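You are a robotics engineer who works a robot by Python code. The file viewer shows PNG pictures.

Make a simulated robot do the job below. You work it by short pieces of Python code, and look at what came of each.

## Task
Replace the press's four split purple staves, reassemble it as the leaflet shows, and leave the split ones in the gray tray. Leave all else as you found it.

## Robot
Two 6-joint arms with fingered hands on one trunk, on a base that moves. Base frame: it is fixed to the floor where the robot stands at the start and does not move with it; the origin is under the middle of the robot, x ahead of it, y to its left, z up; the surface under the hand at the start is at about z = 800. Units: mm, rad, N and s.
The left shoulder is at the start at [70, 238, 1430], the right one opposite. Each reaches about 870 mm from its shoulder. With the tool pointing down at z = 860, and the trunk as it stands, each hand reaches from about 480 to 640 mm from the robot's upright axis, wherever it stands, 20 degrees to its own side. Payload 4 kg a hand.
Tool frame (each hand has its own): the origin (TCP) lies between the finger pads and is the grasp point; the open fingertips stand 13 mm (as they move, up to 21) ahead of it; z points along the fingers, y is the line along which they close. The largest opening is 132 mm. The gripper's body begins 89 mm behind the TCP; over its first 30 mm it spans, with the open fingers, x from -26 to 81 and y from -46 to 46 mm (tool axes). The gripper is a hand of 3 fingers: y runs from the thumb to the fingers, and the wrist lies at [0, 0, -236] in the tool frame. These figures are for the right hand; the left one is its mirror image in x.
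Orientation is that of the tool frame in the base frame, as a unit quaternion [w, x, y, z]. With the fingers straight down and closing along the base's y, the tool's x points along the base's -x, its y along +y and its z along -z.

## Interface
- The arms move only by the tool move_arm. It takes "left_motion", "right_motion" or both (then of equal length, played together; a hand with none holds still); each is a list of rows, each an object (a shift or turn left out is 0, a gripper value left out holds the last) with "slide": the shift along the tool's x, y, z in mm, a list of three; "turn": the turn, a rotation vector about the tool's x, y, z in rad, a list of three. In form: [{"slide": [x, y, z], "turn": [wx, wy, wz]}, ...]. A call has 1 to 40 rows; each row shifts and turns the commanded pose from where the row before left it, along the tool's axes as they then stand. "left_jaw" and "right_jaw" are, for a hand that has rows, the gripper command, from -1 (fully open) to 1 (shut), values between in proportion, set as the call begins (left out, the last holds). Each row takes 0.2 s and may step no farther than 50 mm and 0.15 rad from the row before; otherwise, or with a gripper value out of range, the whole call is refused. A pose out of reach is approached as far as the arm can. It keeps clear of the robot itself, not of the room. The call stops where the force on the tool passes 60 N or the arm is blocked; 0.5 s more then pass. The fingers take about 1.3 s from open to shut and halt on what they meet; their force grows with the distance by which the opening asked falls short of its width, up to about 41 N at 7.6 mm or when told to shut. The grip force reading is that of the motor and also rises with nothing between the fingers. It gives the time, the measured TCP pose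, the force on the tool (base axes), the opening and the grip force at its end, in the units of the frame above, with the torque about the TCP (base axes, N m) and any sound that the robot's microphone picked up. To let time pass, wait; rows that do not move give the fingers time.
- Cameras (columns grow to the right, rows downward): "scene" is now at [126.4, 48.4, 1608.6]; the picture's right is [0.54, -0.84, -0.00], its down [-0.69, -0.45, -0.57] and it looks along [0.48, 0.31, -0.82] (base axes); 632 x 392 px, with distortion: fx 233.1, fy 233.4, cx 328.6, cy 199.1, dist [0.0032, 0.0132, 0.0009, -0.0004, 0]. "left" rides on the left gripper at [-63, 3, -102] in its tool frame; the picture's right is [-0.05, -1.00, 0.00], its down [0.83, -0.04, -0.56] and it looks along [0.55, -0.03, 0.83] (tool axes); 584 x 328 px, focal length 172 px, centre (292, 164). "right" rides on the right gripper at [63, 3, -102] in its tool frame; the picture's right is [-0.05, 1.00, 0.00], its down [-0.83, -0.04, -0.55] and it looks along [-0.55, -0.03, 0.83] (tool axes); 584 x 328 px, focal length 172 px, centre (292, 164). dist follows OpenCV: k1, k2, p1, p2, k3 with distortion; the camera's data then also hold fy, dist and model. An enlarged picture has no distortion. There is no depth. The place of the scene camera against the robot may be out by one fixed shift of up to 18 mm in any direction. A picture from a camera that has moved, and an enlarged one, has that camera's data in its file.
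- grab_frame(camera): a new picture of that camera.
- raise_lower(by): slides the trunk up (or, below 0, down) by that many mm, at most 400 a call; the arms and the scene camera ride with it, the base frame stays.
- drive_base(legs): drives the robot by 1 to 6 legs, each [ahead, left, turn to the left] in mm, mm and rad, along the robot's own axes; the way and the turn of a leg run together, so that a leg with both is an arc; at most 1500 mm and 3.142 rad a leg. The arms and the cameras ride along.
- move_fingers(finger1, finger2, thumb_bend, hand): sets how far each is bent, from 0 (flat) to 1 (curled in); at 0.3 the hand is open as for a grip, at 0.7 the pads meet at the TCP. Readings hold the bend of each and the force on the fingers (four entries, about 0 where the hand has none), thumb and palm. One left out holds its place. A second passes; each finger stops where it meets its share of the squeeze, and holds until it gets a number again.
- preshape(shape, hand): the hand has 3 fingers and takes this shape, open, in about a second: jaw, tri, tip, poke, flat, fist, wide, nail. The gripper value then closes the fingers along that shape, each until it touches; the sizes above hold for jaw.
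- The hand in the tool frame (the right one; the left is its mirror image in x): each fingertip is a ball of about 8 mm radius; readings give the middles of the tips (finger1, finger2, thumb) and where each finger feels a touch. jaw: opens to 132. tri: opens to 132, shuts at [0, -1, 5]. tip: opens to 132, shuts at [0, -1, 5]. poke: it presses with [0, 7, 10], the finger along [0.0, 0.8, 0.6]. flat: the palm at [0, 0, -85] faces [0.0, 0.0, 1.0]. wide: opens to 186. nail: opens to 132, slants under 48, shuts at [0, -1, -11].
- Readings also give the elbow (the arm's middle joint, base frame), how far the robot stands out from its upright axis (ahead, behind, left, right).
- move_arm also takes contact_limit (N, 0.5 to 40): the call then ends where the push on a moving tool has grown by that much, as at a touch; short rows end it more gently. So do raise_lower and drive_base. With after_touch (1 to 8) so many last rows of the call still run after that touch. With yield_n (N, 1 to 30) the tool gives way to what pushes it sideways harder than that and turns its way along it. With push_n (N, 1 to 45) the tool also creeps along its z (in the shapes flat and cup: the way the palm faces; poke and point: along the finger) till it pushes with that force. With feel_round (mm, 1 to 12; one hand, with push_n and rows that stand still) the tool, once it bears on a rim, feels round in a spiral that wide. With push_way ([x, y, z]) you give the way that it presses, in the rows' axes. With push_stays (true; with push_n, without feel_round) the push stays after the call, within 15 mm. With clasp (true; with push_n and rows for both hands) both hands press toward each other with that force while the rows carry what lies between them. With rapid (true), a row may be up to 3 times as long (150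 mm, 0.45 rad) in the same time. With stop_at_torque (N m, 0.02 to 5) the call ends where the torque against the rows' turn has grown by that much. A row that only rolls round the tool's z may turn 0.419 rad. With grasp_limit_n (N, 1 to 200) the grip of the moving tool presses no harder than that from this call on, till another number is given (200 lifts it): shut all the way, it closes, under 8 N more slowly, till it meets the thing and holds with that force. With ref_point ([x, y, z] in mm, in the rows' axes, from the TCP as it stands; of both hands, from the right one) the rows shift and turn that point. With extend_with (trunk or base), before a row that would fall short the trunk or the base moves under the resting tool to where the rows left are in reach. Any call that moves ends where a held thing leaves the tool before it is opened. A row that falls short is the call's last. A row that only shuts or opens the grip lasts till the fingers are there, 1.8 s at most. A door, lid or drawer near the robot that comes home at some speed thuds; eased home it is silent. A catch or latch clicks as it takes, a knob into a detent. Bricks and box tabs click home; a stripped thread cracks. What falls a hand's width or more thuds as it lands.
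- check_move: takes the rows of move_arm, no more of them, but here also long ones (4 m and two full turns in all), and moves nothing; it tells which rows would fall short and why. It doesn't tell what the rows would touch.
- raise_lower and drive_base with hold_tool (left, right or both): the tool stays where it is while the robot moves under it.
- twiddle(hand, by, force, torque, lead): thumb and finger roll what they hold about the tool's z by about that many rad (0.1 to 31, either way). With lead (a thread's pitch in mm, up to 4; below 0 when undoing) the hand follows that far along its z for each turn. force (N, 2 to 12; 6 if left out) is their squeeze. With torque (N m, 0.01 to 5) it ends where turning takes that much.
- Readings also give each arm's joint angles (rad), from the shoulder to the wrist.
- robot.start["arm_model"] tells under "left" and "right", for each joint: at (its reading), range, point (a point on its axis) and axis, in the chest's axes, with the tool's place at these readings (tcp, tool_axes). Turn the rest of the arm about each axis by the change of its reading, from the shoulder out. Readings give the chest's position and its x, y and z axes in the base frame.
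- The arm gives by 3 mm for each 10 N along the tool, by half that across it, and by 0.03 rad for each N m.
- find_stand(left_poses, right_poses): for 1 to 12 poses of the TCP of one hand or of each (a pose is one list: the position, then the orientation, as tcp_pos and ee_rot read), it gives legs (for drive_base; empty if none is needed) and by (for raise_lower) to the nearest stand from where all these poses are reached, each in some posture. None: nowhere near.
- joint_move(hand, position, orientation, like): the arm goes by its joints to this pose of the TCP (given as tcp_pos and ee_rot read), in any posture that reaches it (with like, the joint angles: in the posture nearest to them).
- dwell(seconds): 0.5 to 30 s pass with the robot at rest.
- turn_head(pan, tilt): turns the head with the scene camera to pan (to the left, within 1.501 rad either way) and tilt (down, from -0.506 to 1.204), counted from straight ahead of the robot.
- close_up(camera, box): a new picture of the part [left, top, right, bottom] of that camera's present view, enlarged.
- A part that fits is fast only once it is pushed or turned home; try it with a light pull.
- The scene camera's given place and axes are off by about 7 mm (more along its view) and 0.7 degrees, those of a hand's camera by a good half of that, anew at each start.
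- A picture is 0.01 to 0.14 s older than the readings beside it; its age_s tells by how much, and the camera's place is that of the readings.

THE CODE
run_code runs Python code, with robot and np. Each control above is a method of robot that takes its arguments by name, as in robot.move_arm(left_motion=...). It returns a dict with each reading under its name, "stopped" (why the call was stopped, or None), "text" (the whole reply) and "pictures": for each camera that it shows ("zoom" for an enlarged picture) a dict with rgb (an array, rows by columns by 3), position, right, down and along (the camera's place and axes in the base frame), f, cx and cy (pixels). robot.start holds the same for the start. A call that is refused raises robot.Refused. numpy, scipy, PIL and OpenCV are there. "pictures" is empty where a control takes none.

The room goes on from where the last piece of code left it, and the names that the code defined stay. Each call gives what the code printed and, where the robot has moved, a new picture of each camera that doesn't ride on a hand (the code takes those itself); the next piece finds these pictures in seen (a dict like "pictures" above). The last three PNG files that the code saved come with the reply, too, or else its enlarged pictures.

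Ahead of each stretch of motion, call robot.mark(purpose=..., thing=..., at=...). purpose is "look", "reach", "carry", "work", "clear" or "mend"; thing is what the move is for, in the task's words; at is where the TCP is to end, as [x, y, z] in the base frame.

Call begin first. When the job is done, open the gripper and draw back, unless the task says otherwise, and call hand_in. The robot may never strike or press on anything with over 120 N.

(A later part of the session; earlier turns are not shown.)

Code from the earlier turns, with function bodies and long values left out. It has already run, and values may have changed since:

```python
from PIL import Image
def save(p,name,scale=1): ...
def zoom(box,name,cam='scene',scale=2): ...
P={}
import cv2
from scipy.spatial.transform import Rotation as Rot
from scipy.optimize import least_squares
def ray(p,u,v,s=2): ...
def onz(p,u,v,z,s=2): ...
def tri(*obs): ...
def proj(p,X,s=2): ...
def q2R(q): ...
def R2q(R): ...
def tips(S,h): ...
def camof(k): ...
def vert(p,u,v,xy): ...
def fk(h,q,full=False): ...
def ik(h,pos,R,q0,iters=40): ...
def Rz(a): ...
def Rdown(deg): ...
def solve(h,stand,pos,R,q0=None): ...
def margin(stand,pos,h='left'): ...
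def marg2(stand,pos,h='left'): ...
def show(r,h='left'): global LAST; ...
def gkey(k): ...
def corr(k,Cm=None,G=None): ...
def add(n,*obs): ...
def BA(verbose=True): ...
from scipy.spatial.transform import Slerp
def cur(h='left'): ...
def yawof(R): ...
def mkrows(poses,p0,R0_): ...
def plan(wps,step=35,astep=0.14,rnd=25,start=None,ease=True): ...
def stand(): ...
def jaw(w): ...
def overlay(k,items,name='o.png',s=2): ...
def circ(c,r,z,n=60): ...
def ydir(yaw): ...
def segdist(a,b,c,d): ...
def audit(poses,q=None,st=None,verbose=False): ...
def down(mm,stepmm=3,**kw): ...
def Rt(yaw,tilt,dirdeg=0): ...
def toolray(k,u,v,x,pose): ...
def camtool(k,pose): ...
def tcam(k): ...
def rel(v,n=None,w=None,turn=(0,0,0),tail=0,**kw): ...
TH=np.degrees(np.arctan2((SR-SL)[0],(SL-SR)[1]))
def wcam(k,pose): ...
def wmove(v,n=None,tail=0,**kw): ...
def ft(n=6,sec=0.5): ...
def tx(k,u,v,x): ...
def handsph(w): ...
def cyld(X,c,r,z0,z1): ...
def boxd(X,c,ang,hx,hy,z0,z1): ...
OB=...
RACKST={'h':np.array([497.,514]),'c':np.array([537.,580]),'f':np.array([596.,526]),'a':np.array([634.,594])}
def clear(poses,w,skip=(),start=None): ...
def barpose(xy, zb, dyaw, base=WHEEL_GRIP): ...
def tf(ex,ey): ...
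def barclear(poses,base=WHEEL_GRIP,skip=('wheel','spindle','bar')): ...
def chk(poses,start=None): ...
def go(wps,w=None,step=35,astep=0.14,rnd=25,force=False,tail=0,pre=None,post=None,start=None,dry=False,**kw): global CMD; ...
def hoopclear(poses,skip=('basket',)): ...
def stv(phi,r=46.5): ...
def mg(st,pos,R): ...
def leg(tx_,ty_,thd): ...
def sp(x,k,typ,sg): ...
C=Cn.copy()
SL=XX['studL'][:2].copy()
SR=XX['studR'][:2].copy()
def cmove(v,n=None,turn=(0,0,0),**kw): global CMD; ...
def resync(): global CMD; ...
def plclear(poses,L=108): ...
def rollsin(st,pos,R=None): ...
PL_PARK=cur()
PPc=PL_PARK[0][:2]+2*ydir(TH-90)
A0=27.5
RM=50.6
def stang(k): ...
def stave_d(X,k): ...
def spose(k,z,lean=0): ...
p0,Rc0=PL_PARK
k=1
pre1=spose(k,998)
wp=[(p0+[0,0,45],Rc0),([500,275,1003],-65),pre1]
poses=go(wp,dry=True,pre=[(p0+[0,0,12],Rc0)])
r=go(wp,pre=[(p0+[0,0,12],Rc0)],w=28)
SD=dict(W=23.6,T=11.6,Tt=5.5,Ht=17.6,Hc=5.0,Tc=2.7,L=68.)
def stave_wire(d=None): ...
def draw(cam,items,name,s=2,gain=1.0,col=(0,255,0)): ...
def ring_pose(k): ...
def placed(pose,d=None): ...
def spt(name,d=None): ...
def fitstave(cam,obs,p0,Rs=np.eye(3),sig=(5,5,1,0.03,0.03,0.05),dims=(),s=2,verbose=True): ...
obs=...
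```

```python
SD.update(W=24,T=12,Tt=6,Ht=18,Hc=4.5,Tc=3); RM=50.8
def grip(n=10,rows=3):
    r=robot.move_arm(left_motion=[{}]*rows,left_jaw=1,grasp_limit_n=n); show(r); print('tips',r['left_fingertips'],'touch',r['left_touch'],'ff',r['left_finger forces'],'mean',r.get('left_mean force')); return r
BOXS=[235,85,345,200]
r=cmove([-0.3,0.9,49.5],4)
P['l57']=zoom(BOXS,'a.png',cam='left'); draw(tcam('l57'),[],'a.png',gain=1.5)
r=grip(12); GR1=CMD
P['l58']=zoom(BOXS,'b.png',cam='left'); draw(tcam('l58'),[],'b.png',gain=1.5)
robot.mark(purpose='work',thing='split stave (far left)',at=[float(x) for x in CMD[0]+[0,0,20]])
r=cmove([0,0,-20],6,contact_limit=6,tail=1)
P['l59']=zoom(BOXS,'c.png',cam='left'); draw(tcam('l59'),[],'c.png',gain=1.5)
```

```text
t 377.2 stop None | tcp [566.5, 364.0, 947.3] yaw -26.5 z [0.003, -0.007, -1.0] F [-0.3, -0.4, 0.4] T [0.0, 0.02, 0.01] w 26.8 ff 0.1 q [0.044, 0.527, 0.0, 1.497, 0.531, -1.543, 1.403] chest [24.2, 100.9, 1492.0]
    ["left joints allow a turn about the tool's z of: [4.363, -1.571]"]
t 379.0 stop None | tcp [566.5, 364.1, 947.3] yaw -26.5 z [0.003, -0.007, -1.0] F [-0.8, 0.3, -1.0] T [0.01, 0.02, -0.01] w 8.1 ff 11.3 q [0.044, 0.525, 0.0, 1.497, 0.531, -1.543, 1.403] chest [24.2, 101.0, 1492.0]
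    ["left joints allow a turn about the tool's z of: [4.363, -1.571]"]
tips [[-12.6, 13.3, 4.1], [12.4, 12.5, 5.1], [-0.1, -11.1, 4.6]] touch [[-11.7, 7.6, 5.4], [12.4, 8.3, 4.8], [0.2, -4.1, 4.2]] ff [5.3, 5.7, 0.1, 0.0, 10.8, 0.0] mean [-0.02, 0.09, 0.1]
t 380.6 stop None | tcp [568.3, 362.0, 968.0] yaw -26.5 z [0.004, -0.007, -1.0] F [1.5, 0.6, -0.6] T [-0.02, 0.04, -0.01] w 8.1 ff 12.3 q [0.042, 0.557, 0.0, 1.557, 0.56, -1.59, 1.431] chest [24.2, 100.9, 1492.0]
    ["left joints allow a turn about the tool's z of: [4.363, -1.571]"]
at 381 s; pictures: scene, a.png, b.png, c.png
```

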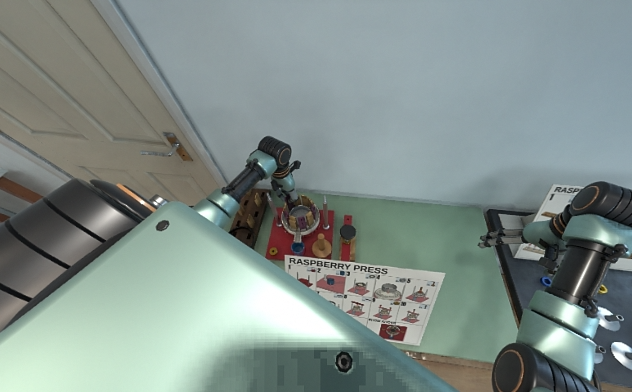

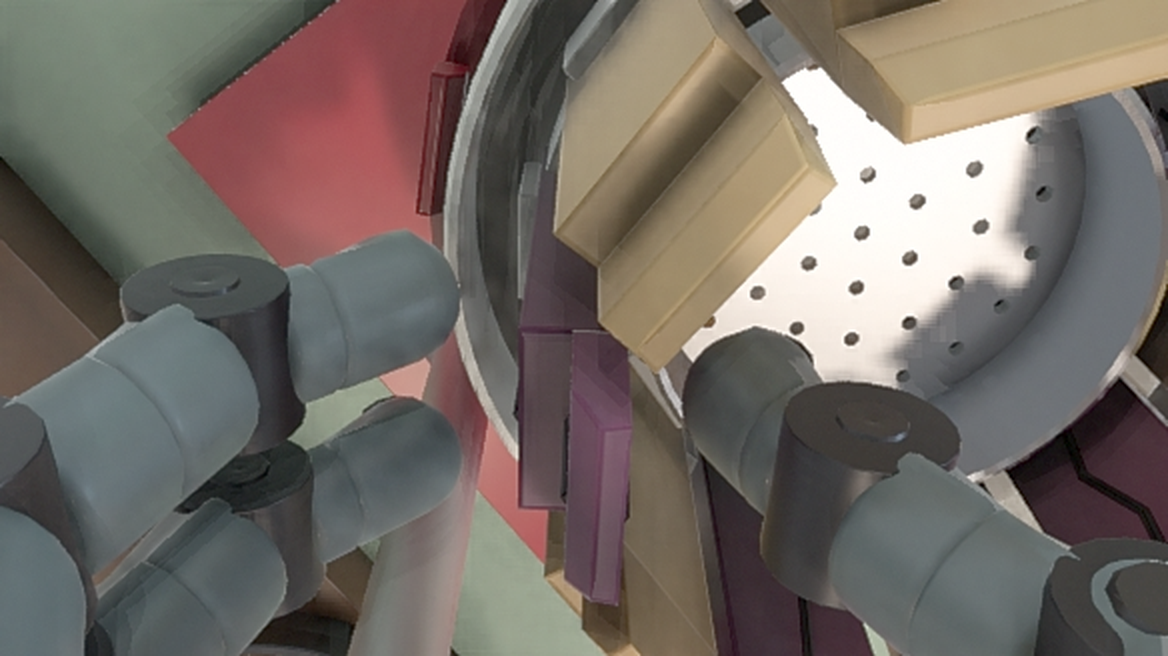

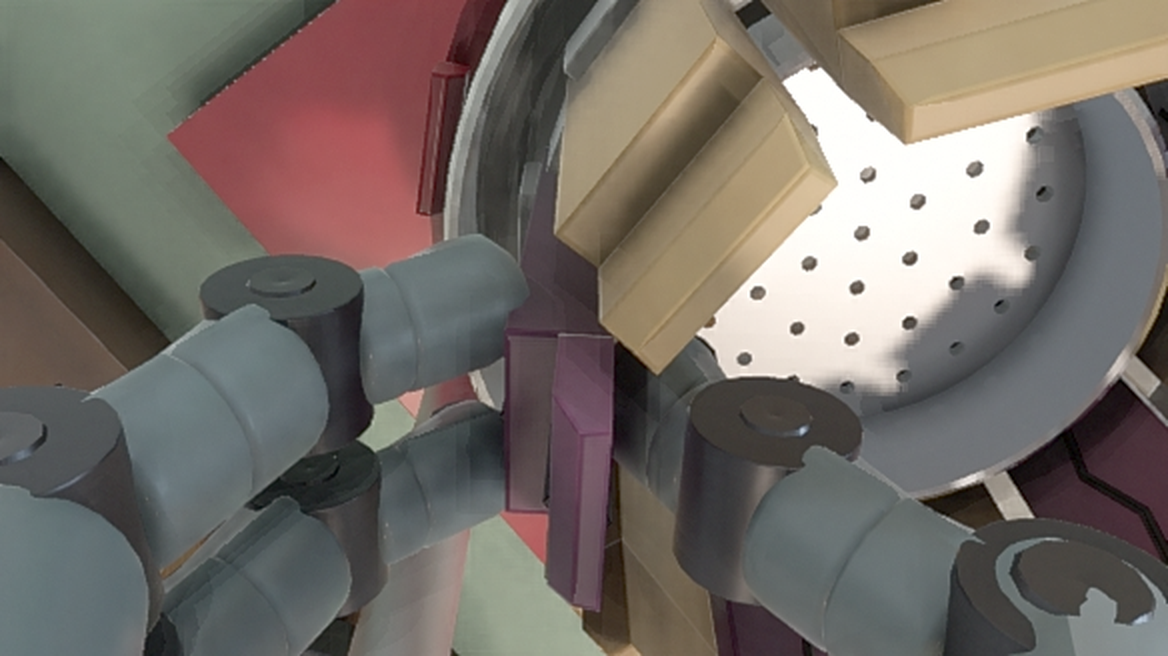

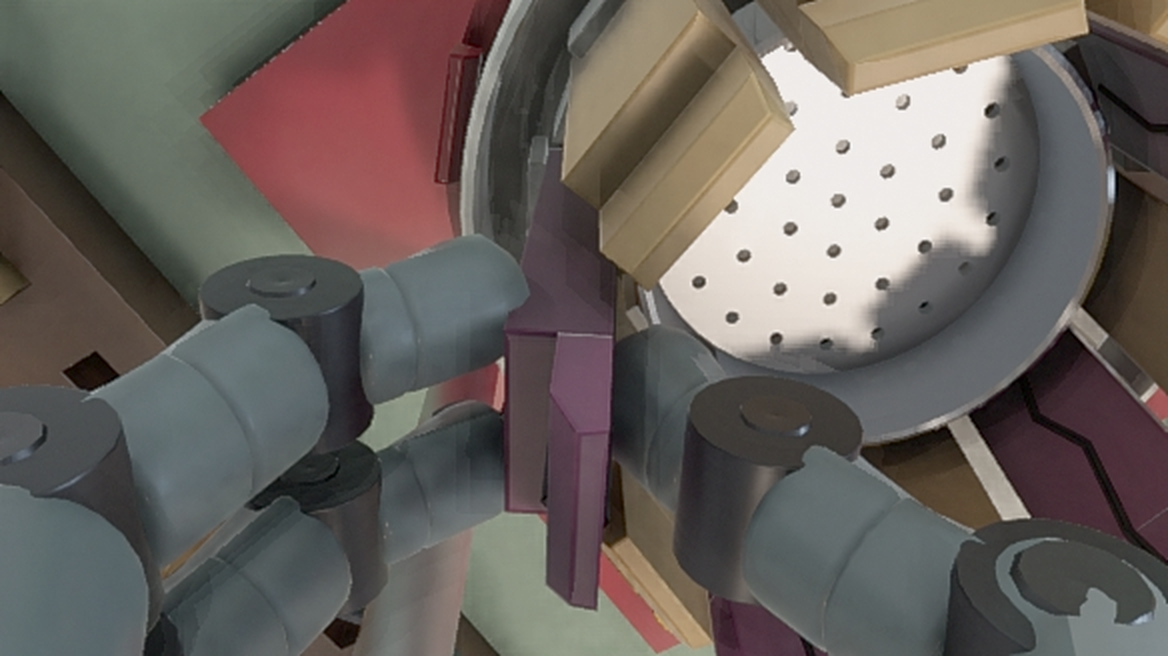

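```python
obs=[('nso',520,329),('fso',518,507),('nst',573,331),('nch',571,393),('fch',566,580),('nto',600,428),('nti',630,427),('fto',591,603),('fti',618,605)]
ST1_FREE,_=fitstave(tcam('l57'),obs,np.array([0,0,-4.]),sig=(5,5,2,0.01,0.01,0.05))
obs=[('nso',507,332),('fso',504,511),('nsi',612,335),('nst',557,335),('nch',551,398),('fch',545,585),('nto',580,434),('nti',610,433),('fto',570,607),('fti',598,610)]
ST1_HELD,_=fitstave(tcam('l59'),obs,np.array([0,0,-4.]),sig=(5,5,2,0.05,0.05,0.05))
c=corr('l1'); TR=[onz(c,u,v,815) for u,v in [(218,438),(492,411),(499,597),(259,614)]]; print(TR)
TC=np.mean(TR,0)[:2]; TA=7.5; TU=np.array([np.cos(np.radians(TA)),np.sin(np.radians(TA))]); TV=np.array([-TU[1],TU[0]])
RTR=Rt(TA,45,TA+180)
def traypose(v,h=0,Lb=64):
    b=np.array([*(TC+v*TV-40*TU),803+8.5+h]); return b-Lb*RTR[:,2],RTR
def stclear(poses,held,skip=()):
    Lt=np.array([held[0]+held[1]@np.array([x,y,z]) for x in (-12,0,12) for y in (-6,6) for z in np.linspace(-18,SD['L'],12)]); out={}
    for i,((pa,Ra),(pb,Rb)) in enumerate(zip(poses[:-1],poses[1:])):
        sl=Slerp([0,1],Rot.from_matrix([Ra,Rb]))
        for t in (0.25,0.5,0.75,1):
            X=pa+(pb-pa)*t+Lt@sl(t).as_matrix().T
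            for k,f in OB.items():
                if k in skip: continue
                d=f(X).min()
                if d<out.get(k,(20,))[0]: out[k]=(round(float(d),1),i)
    print('stave clear',out)
del OB['st1']
p0,Rc0=CMD
wp=[([*p0[:2],1050],Rc0),([500,335,1050],-20),([425,365,1000],Rt(-5,8,187)),([330,410,925],Rt(TA,30,187)),traypose(-62,14)]
poses=go(wp,start=CMD,dry=True,step=40,rnd=15); clear(poses+[traypose(-62)],12); stclear([CMD]+poses,ST1_HELD); print(traypose(-62))
```

```text
stave at [-0.87 -0.41 -3.9 ] rot deg [ 0.08 -0.94 -0.62] {} rms px 2.5
stave at [-0.94  1.33 -4.74] rot deg [ 1.15 -1.51 -0.12] {} rms px 2.8
[array([299.62, 597.67, 815.  ]), array([329.76, 392.57, 815.  ]), array([180.77, 375.32, 815.  ]), array([153.97, 580.93, 815.  ])]
audit: n 13 err 0.0001 roll min 0.53 elbow min 1.30 pitch min -1.79 q6 1.45..2.11 leaflet 129
clear: {'postL': (24.4, 2), 'st0': (8.0, 0), 'st2': (11.2, 0), 'st9': (29.4, 0)}
stave clear {'pan': (9.7, 0), 'st0': (3.1, 1), 'st2': (4.6, 2), 'sieve': (5.1, 0), 'st3': (5.2, 4), 'st4': (5.5, 4)}
(array([254.33, 425.84, 856.75]), array([[-0.7 , -0.13, -0.7 ],
       [-0.09,  0.99, -0.09],
       [ 0.71,  0.  , -0.71]]))
at 381 s; pictures: scene
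```

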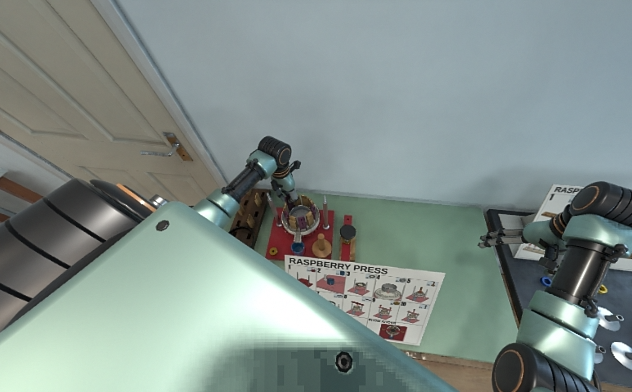

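```python
SD['L']=74.
wp=[([*p0[:2],1060],Rc0),([480,328,1058],-20),([420,360,1000],Rt(-5,8,187)),([330,410,930],Rt(TA,30,187)),traypose(-62,14,69)]
poses=go(wp,start=CMD,dry=True,step=40,rnd=12); stclear([CMD]+poses,ST1_HELD)
robot.mark(purpose='carry',thing='split stave (far left)',at=[float(x) for x in traypose(-62,0,69)[0]])
r=go(wp,start=CMD,step=40,rnd=12)
P['l60']=zoom(BOXS,'a.png',cam='left'); draw(tcam('l60'),[],'a.png',gain=1.5)
P['l61']=zoom([120,20,464,260],'b.png',cam='left')
P['s61']=zoom([284,192,320,222],'c.png')
```

```text
audit: n 14 err 0.0001 roll min 0.54 elbow min 1.31 pitch min -1.80 q6 1.45..2.12 leaflet 123
stave clear {'pan': (3.6, 0), 'st0': (2.9, 1), 'st2': (6.2, 2), 'sieve': (5.0, 0), 'st3': (15.5, 5), 'st4': (10.9, 5)}
audit: n 14 err 0.0001 roll min 0.54 elbow min 1.31 pitch min -1.80 q6 1.45..2.12 leaflet 123
t 383.8 stop None | tcp [257.1, 424.2, 869.7] yaw 7.9 z [-0.699, -0.1, -0.708] F [-0.5, -0.1, -0.5] T [0.01, 0.01, 0.02] w 8.1 ff 11.5 q [-0.318, 0.536, 0.0, 1.311, 0.829, -1.787, 1.845] chest [22.2, 102.2, 1492.6]
    ["left joints allow a turn about the tool's z of: [4.712, -1.047]"]
at 384 s; pictures: scene, a.png, b.png, c.png
```

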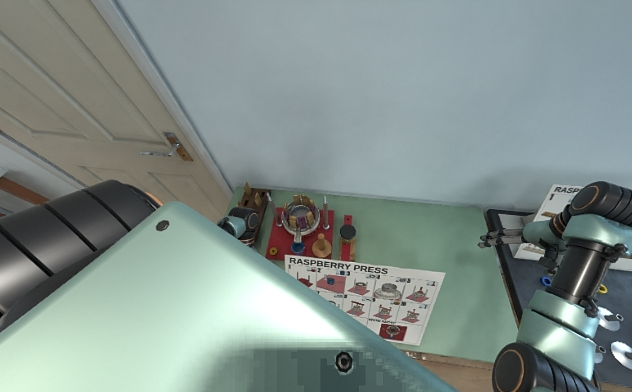

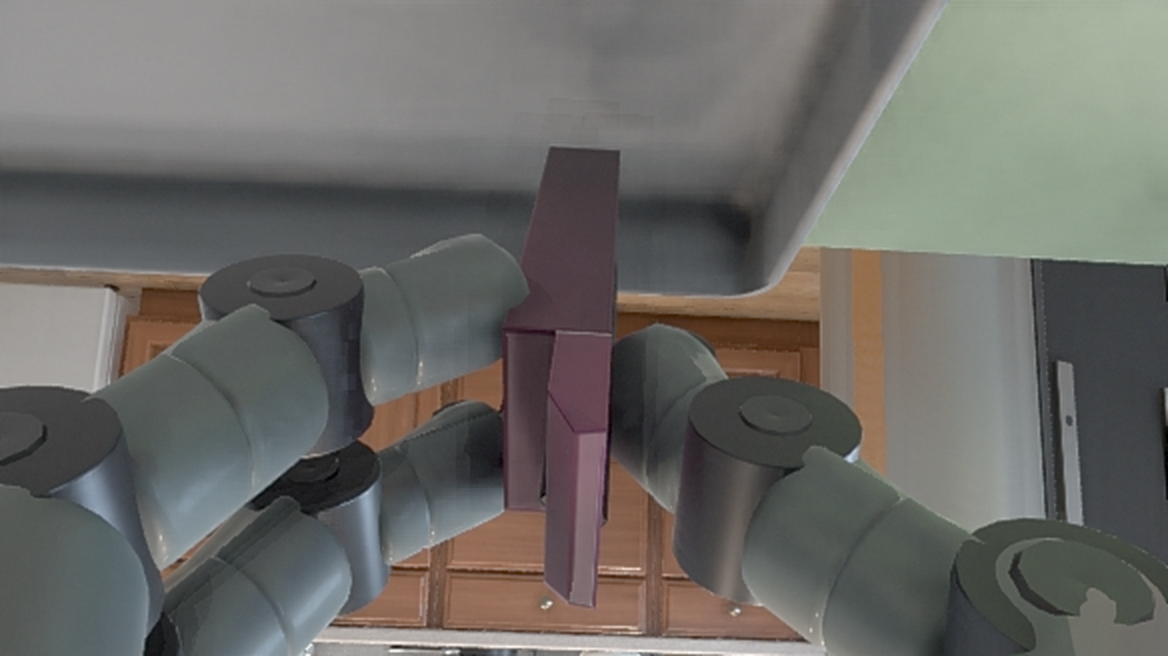

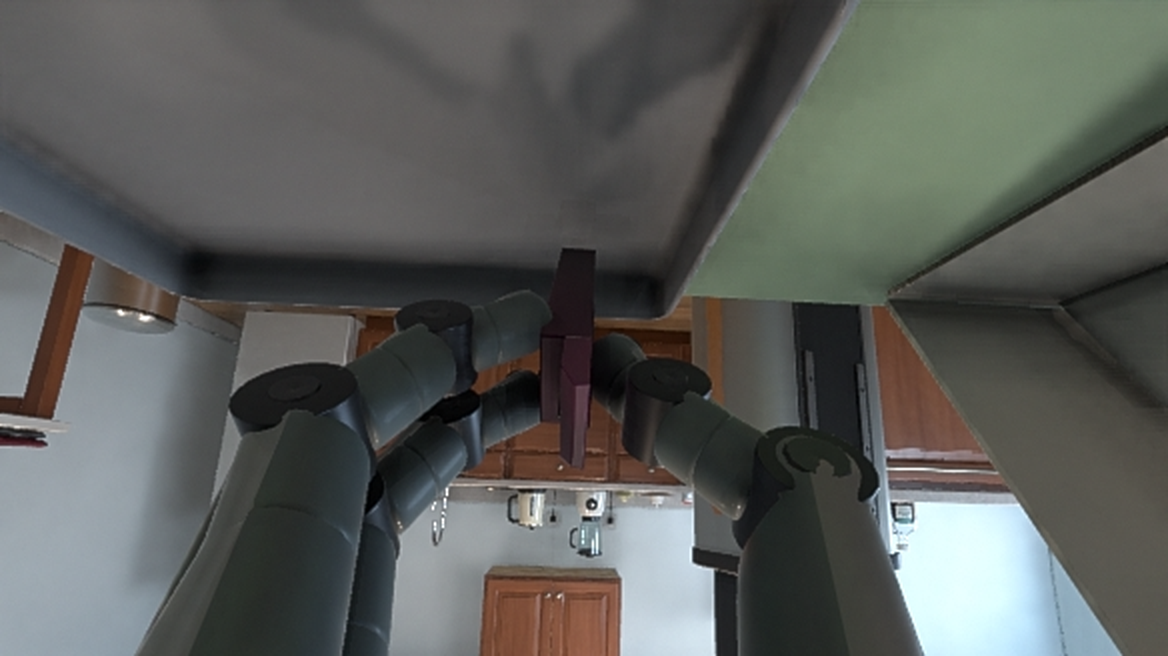

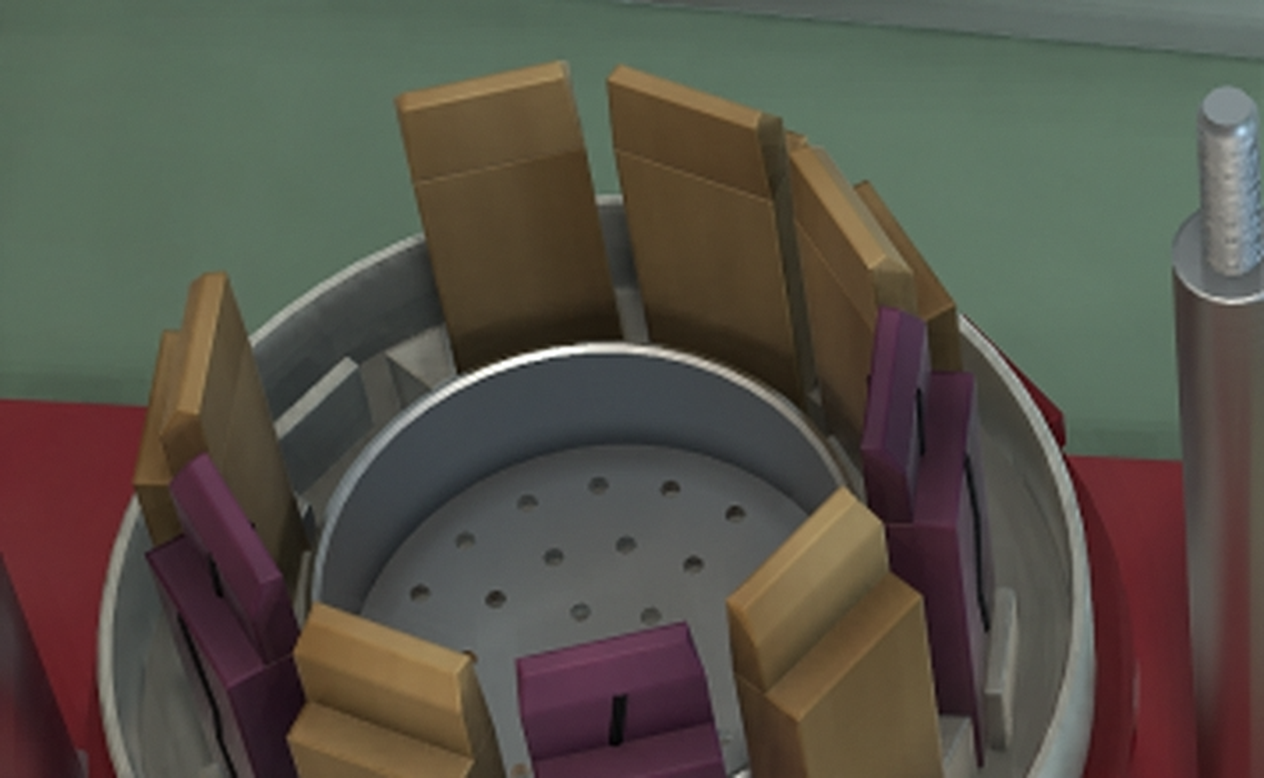

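```python
obs=[('nso',506,330),('fso',503,509),('nsi',612,333),('nst',556,333),('nch',549,395),('fch',544,584),('nto',578,432),('nti',607,431),('fto',569,604),('fti',596,606),('nbo',551,147),('nbi',620,151)]
h,dd=fitstave(tcam('l60'),obs,np.array([0,0,-4.]),sig=(5,5,2,0.05,0.02,0.05),dims=('L',))
r=down(24,2.4,contact_limit=1.8)
P['l62']=zoom([120,20,464,260],'a.png',cam='left')
```

```text
stave at [-0.45  1.33 -3.87] rot deg [ 1.98 -0.54 -0.19] {'L': 68.3} rms px 3.1
t 385.8 stop stopped in row 7 (left hand): the force on the tool changed by as much as was asked; the commanded pose now lies on the row's line, as far along as the tool got | tcp [256.6, 424.2, 859.1] yaw 7.7 z [-0.698, -0.095, -0.71] F [-0.4, 0.1, 0.3] T [0.05, 0.08, -0.02] w 8.2 ff 12.0 q [-0.286, 0.513, 0.0, 1.25, 0.794, -1.766, 1.813] chest [22.0, 102.3, 1492.6]
    ["left joints allow a turn about the tool's z of: [4.712, -1.047]", "stopped in row 7 (left hand): the force on the tool changed by as much as was asked; the commanded pose now lies on the row's line, as far along as the tool got"]
at 386 s; pictures: scene, a.png
```

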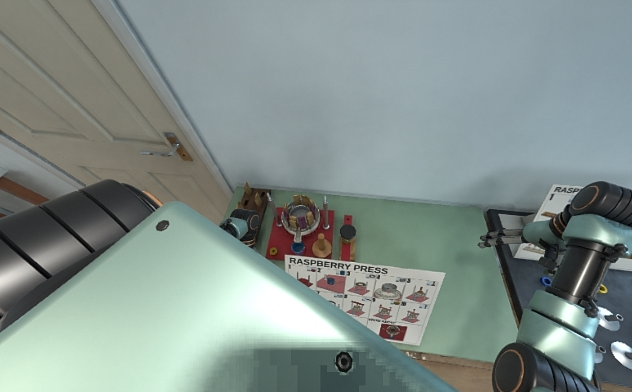

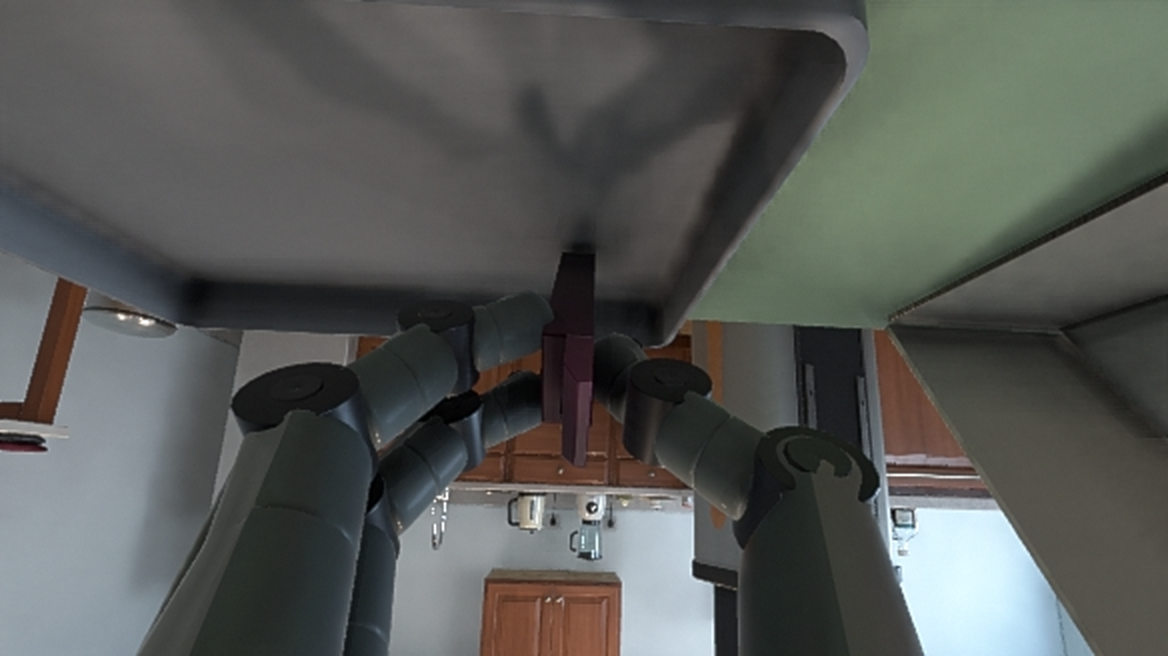

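```python
SD['L']=69.
robot.mark(purpose='clear',thing='split stave (far left)',at=[257,424,859])
r=robot.move_arm(left_motion=[{}]*4,left_jaw=jaw(30)); show(r)
P['l63']=zoom([120,0,464,240],'a.png',cam='left')
```

```text
t 387.5 stop None | tcp [257.6, 423.7, 859.1] yaw 7.7 z [-0.698, -0.095, -0.71] F [0.9, 0.7, 0.3] T [0.01, 0.03, 0.01] w 29.8 ff 0.1 q [-0.29, 0.513, 0.0, 1.255, 0.794, -1.766, 1.817] chest [22.0, 102.2, 1492.6]
    ["left joints allow a turn about the tool's z of: [4.712, -1.047]"]
at 388 s; pictures: scene, a.png
```

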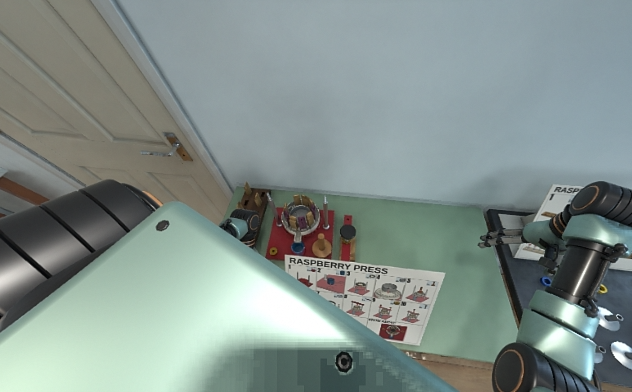

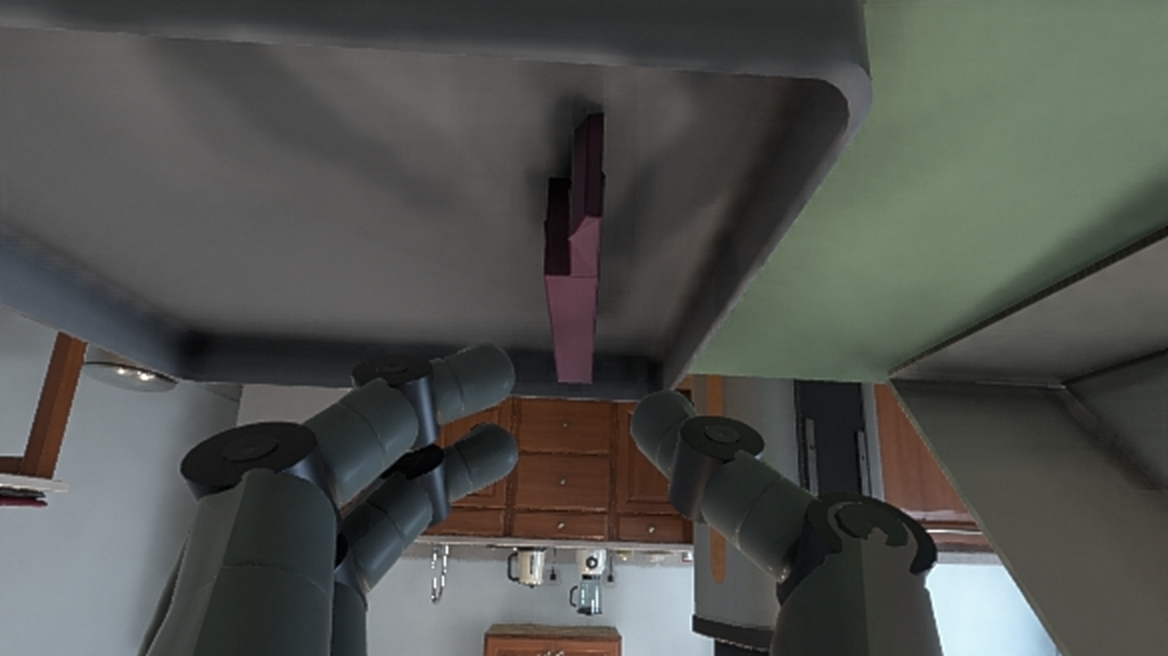

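```python
RA=7.0
RACKST.update(h=np.array([497.8,513.9]),f=np.array([597.9,526.2]),c=np.array([541.,580.]),a=np.array([641.4,592.4]))
c48=corr('l48'); c45=corr('s45')
# seen from the robot's side: the near corners in the picture are the stave's +x ('f') corners
obs=[(c48,'fsi',317,341),(c48,'fso',402,343),(c48,'nso',411,422),(c48,'fst',359,343),(c48,'fti',279,489),(c48,'fto',301,490),(c48,'nti',304,554),(c48,'nto',321,556),(c45,'fso',83,420),(c45,'nto',112,350)]
hh,_=fitstave(None,obs,np.array([*RACKST['h'],872.]),Rdown(RA),sig=(2,2,20,0.02,0.02,0.03))
ZS=hh[0][2]
draw(c45,sum([placed((np.array([*v,ZS]),Rdown(RA))) for v in RACKST.values()],[]),'a.png')
draw(c48,sum([placed((np.array([*v,ZS]),Rdown(RA))) for v in RACKST.values()],[]),'b.png')
```

```text
stave at [498.5  513.94 876.29] rot deg [-0.15  0.66  1.13] {} rms px 1.8
at 388 s; pictures: a.png, b.png
```

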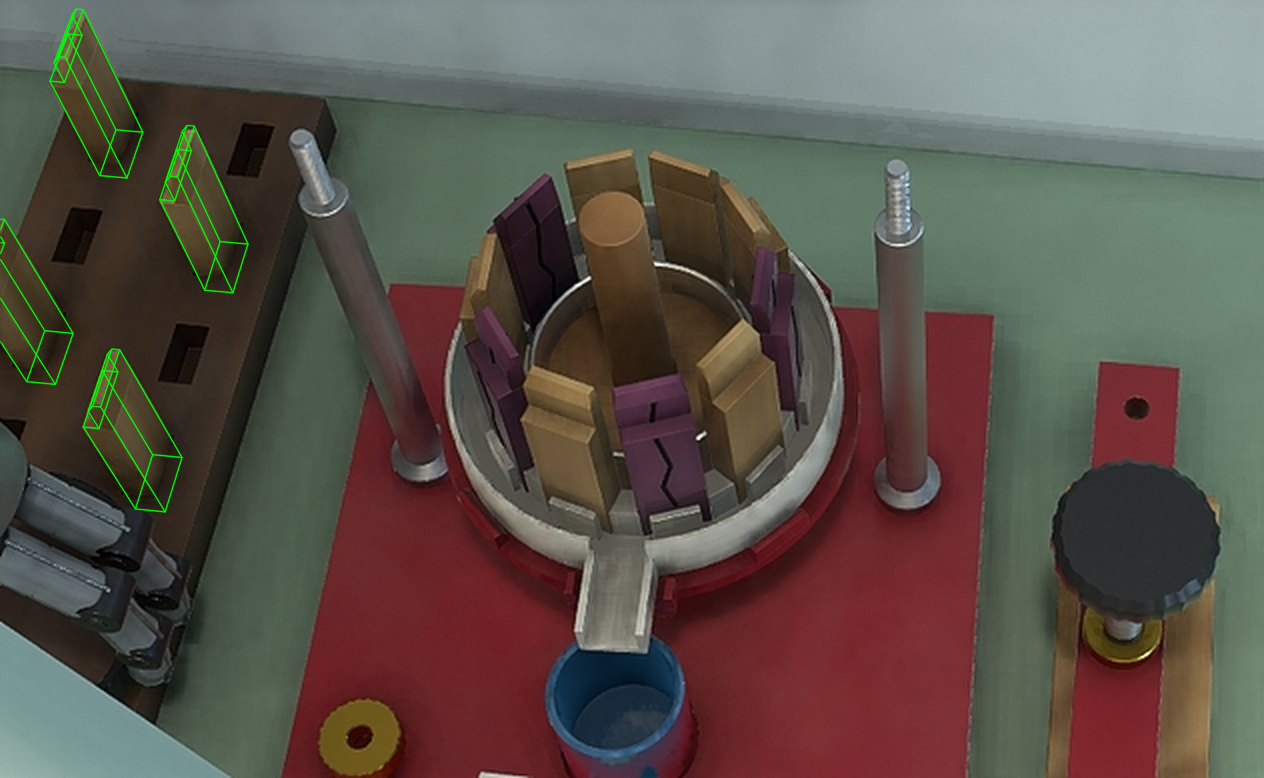

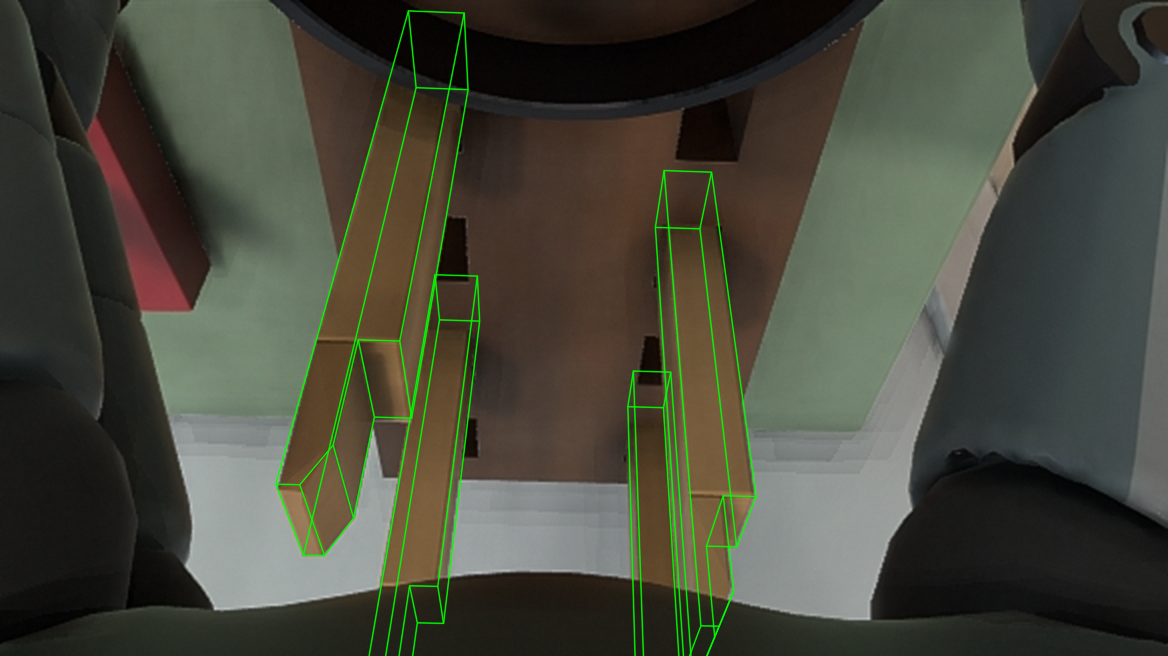

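```python
ZS=875.8
for k_,v_ in RACKST.items(): OB['rack_'+k_]=(lambda v:lambda X:np.minimum(boxd(X,v,RA,12,6,823,876),boxd(X,v-3*ydir(RA),RA,12,3,876,894)))(v_)
OB['nutL']=lambda X:cyld(X,np.array([411.,391]),15,814,830); OB['nutR']=lambda X:cyld(X,np.array([348.,443]),15,800,816)
def rpose(key,dz=0,lean=0):
    R=Rt(RA,lean,RA); tip=np.array([*(RACKST[key]-1.2*ydir(RA)),ZS-9+dz]); return tip-5*R[:,2],R
p0,Rc0=cur()
wp=[(p0+[30,5,30],Rt(TA,35,187)),([420,480,922],Rt(RA,8,187)),rpose('h',46)]
poses=go(wp,dry=True,step=40); clear(poses+[rpose('h')],28)
robot.mark(purpose='reach',thing='spare stave',at=[float(x) for x in rpose('h')[0]])
r=go(wp,step=40)
BOXP=[245,85,335,185]
P['l64']=zoom(BOXP,'a.png',cam='left')
draw(wcam('l64',CMD),placed((np.array([*RACKST['h'],ZS]),Rdown(RA))),'b.png',gain=1.3)
```

```text
audit: n 9 err 0.0001 roll min 0.55 elbow min 1.34 pitch min -1.75 q6 1.86..2.06 leaflet 178
clear: {'rack_h': (6.8, 9), 'rack_c': (20.6, 9), 'hoop': (23.2, 9)}
audit: n 9 err 0.0001 roll min 0.55 elbow min 1.34 pitch min -1.75 q6 1.86..2.06 leaflet 178
t 389.8 stop None | tcp [496.8, 512.5, 915.0] yaw 7.0 z [-0.004, -0.002, -1.0] F [0.5, 0.3, -0.2] T [0.01, 0.01, 0.0] w 29.8 ff 0.0 q [-0.316, 0.895, 0.0, 1.438, 0.937, -1.173, 1.911] chest [22.4, 102.7, 1492.6]
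    ["left joints allow a turn about the tool's z of: [4.887, -1.047]"]
at 390 s; pictures: scene, a.png, b.png
```

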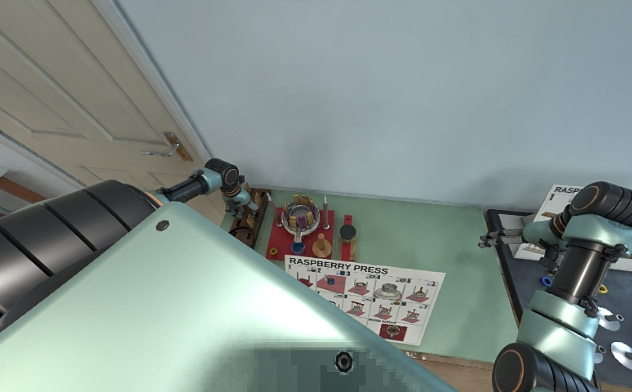

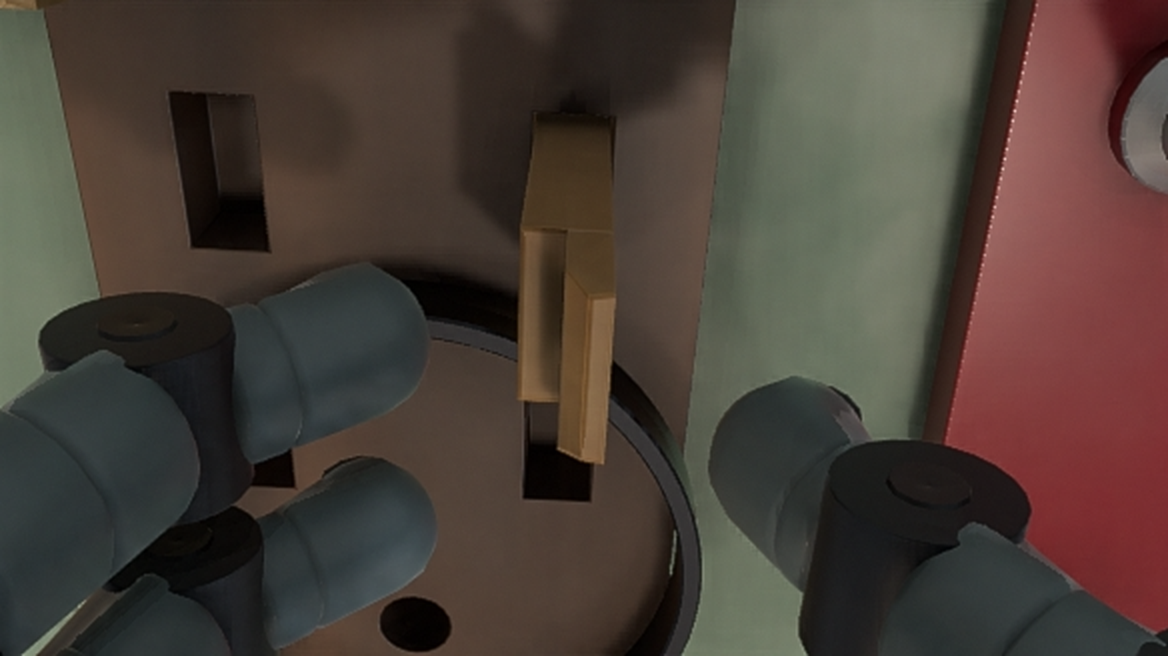

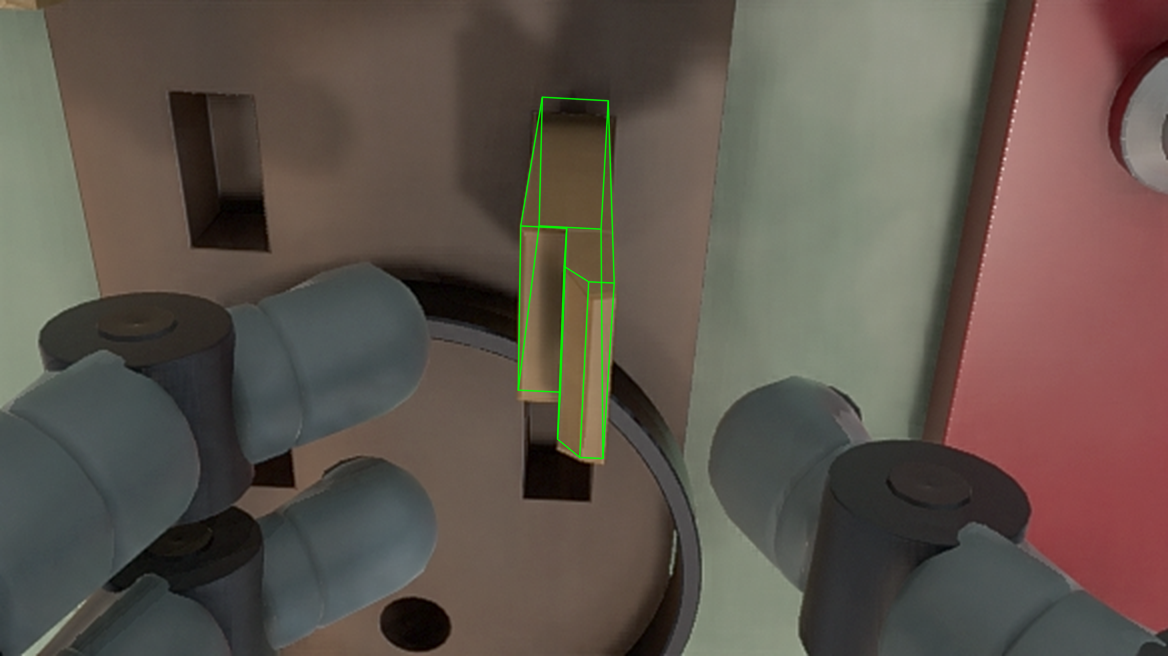

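```python
SD['Wt']=23.
def spt(name,d=None):
    d=d or SD; T=d['T']/2; sx={'n':-1,'f':1}[name[0]]; W=(d['W'] if name[1:] in('so','si','bo','bi') else d['Wt'])/2
    y,z={'so':(T,0),'si':(-T,0),'st':(-T+d['Tt'],0),'ch':(-T+d['Tt'],-d['Ht']+d['Hc']),'to':(-T+d['Tc'],-d['Ht']),'ti':(-T,-d['Ht']),'bo':(T,d['L']),'bi':(-T,d['L'])}[name[1:]]
    return np.array([sx*W,y,z])
def stave_wire(d=None):
    out=[]
    for loop in (['bi','bo','so','si','bi'],['st','ch','to','ti']):
        a=np.array([spt('n'+n,d) for n in loop]); b=np.array([spt('f'+n,d) for n in loop]); out+=[a,b]+[np.array([a[i],b[i]]) for i in range(4)]
    return out
o64=[('nso',521,228),('fso',518,401),('nsi',614,231),('nst',567,232),('nch',565,270),('fch',557,449),('nto',590,295),('nti',615,294),('fto',583,461),('fti',604,463)]
o56=[('nso',515,265),('fso',511,476),('nst',569,270),('nch',566,313),('fch',560,535),('nto',598,346),('nti',628,345),('fto',588,546),('fti',614,549)]
o60=[('nso',506,328),('fso',503,509),('nsi',612,332),('nst',556,333),('nch',549,395),('fch',544,584),('nto',578,432),('nti',607,431),('fto',569,604),('fti',596,606),('nbo',551,147),('nbi',620,151)]
fitstave(tcam('l64'),o64,np.array([0,0,41.]),sig=(5,5,1,0.01,0.01,0.05),dims=('W','Wt','T','Tt','Ht','Hc','Tc'))
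fitstave(tcam('l56'),o56,np.array([0,0,45.5]),sig=(5,5,1,0.01,0.01,0.05),dims=('W','Wt','T','Tt','Ht','Hc','Tc'))
fitstave(tcam('l60'),o60,np.array([0,0,-4.]),sig=(5,5,1,0.05,0.01,0.05),dims=('W','Wt','T','Tt','Ht','Hc','Tc','L'))
c=wcam('l64',CMD); S4=np.array([onz(c,u,v,822.5) for u,v in [(168,91),(255,95),(270,251),(191,247)]]); print(S4,np.linalg.norm(S4-np.roll(S4,1,0),axis=1),S4.mean(0))
```

```text
stave at [ 0.31  1.09 40.9 ] rot deg [-0.03 -0.35 -0.06] {'W': 25.28, 'Wt': 23.7, 'T': 12.07, 'Tt': 6.08, 'Ht': 18.15, 'Hc': 4.53, 'Tc': 2.84} rms px 2.1
stave at [-0.47  0.45 45.45] rot deg [-0.16 -0.64 -0.26] {'W': 24.99, 'Wt': 23.44, 'T': 11.73, 'Tt': 5.94, 'Ht': 18.15, 'Hc': 4.54, 'Tc': 2.82} rms px 3.4
stave at [-0.61  1.32 -3.89] rot deg [ 1.97  0.06 -0.1 ] {'W': 25.06, 'Wt': 23.28, 'T': 11.87, 'Tt': 6.02, 'Ht': 18.45, 'Hc': 4.46, 'Tc': 2.83, 'L': 67.85} rms px 2.5
[[502.81 583.2  822.5 ]
 [504.69 568.83 822.5 ]
 [477.58 565.94 822.5 ]
 [475.85 580.04 822.5 ]] [27.15 14.5  27.27 14.21] [490.23 574.5  822.5 ]
at 390 s; pictures: none, as the robot has not moved
```

```python
SD.update(W=25,Wt=23.5,T=12,Tt=6,Ht=18.1,Hc=4.5,Tc=2.85,L=68)
r=cmove([0.4,-0.1,44.8],4)
r=grip(12)
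P['l65']=zoom(BOXS,'a.png',cam='left')
robot.mark(purpose='carry',thing='spare stave',at=[float(x) for x in GR1[0]])
r=cmove([0,0,-24],5,contact_limit=6,tail=1)
P['l66']=zoom(BOXS,'b.png',cam='left')
```

```text
t 391.0 stop None | tcp [498.2, 513.5, 870.9] yaw 7.0 z [-0.002, -0.002, -1.0] F [0.0, -0.3, 0.8] T [0.01, 0.03, -0.02] w 29.8 ff 0.1 q [-0.216, 0.761, 0.0, 1.264, 0.838, -1.14, 1.794] chest [22.7, 102.5, 1492.6]
    ["left joints allow a turn about the tool's z of: [4.712, -1.222]"]
t 392.7 stop None | tcp [497.9, 513.6, 870.9] yaw 7.0 z [-0.002, -0.0, -1.0] F [0.0, 0.0, -0.1] T [0.03, 0.0, 0.02] w 7.9 ff 11.7 q [-0.216, 0.761, 0.0, 1.265, 0.836, -1.14, 1.794] chest [22.5, 102.6, 1492.6]
    ["left joints allow a turn about the tool's z of: [4.712, -1.222]"]
tips [[-12.7, 13.2, 5.3], [11.9, 15.0, 5.3], [0.0, -10.3, 4.0]] touch [[-11.4, 6.9, 4.9], [12.2, 7.9, 5.0], [0.1, -4.6, 4.2]] ff [6.1, 5.5, 0.0, 0.0, 11.7, 0.0] mean [0.02, -0.09, 0.25]
t 394.1 stop None | tcp [497.0, 514.2, 896.2] yaw 7.1 z [-0.002, -0.0, -1.0] F [0.2, -0.1, -0.6] T [0.01, 0.01, 0.0] w 7.8 ff 11.9 q [-0.276, 0.833, 0.0, 1.367, 0.888, -1.161, 1.861] chest [22.5, 102.6, 1492.6]
    ["left joints allow a turn about the tool's z of: [4.712, -1.047]"]
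at 394 s; pictures: scene, a.png, b.png
```

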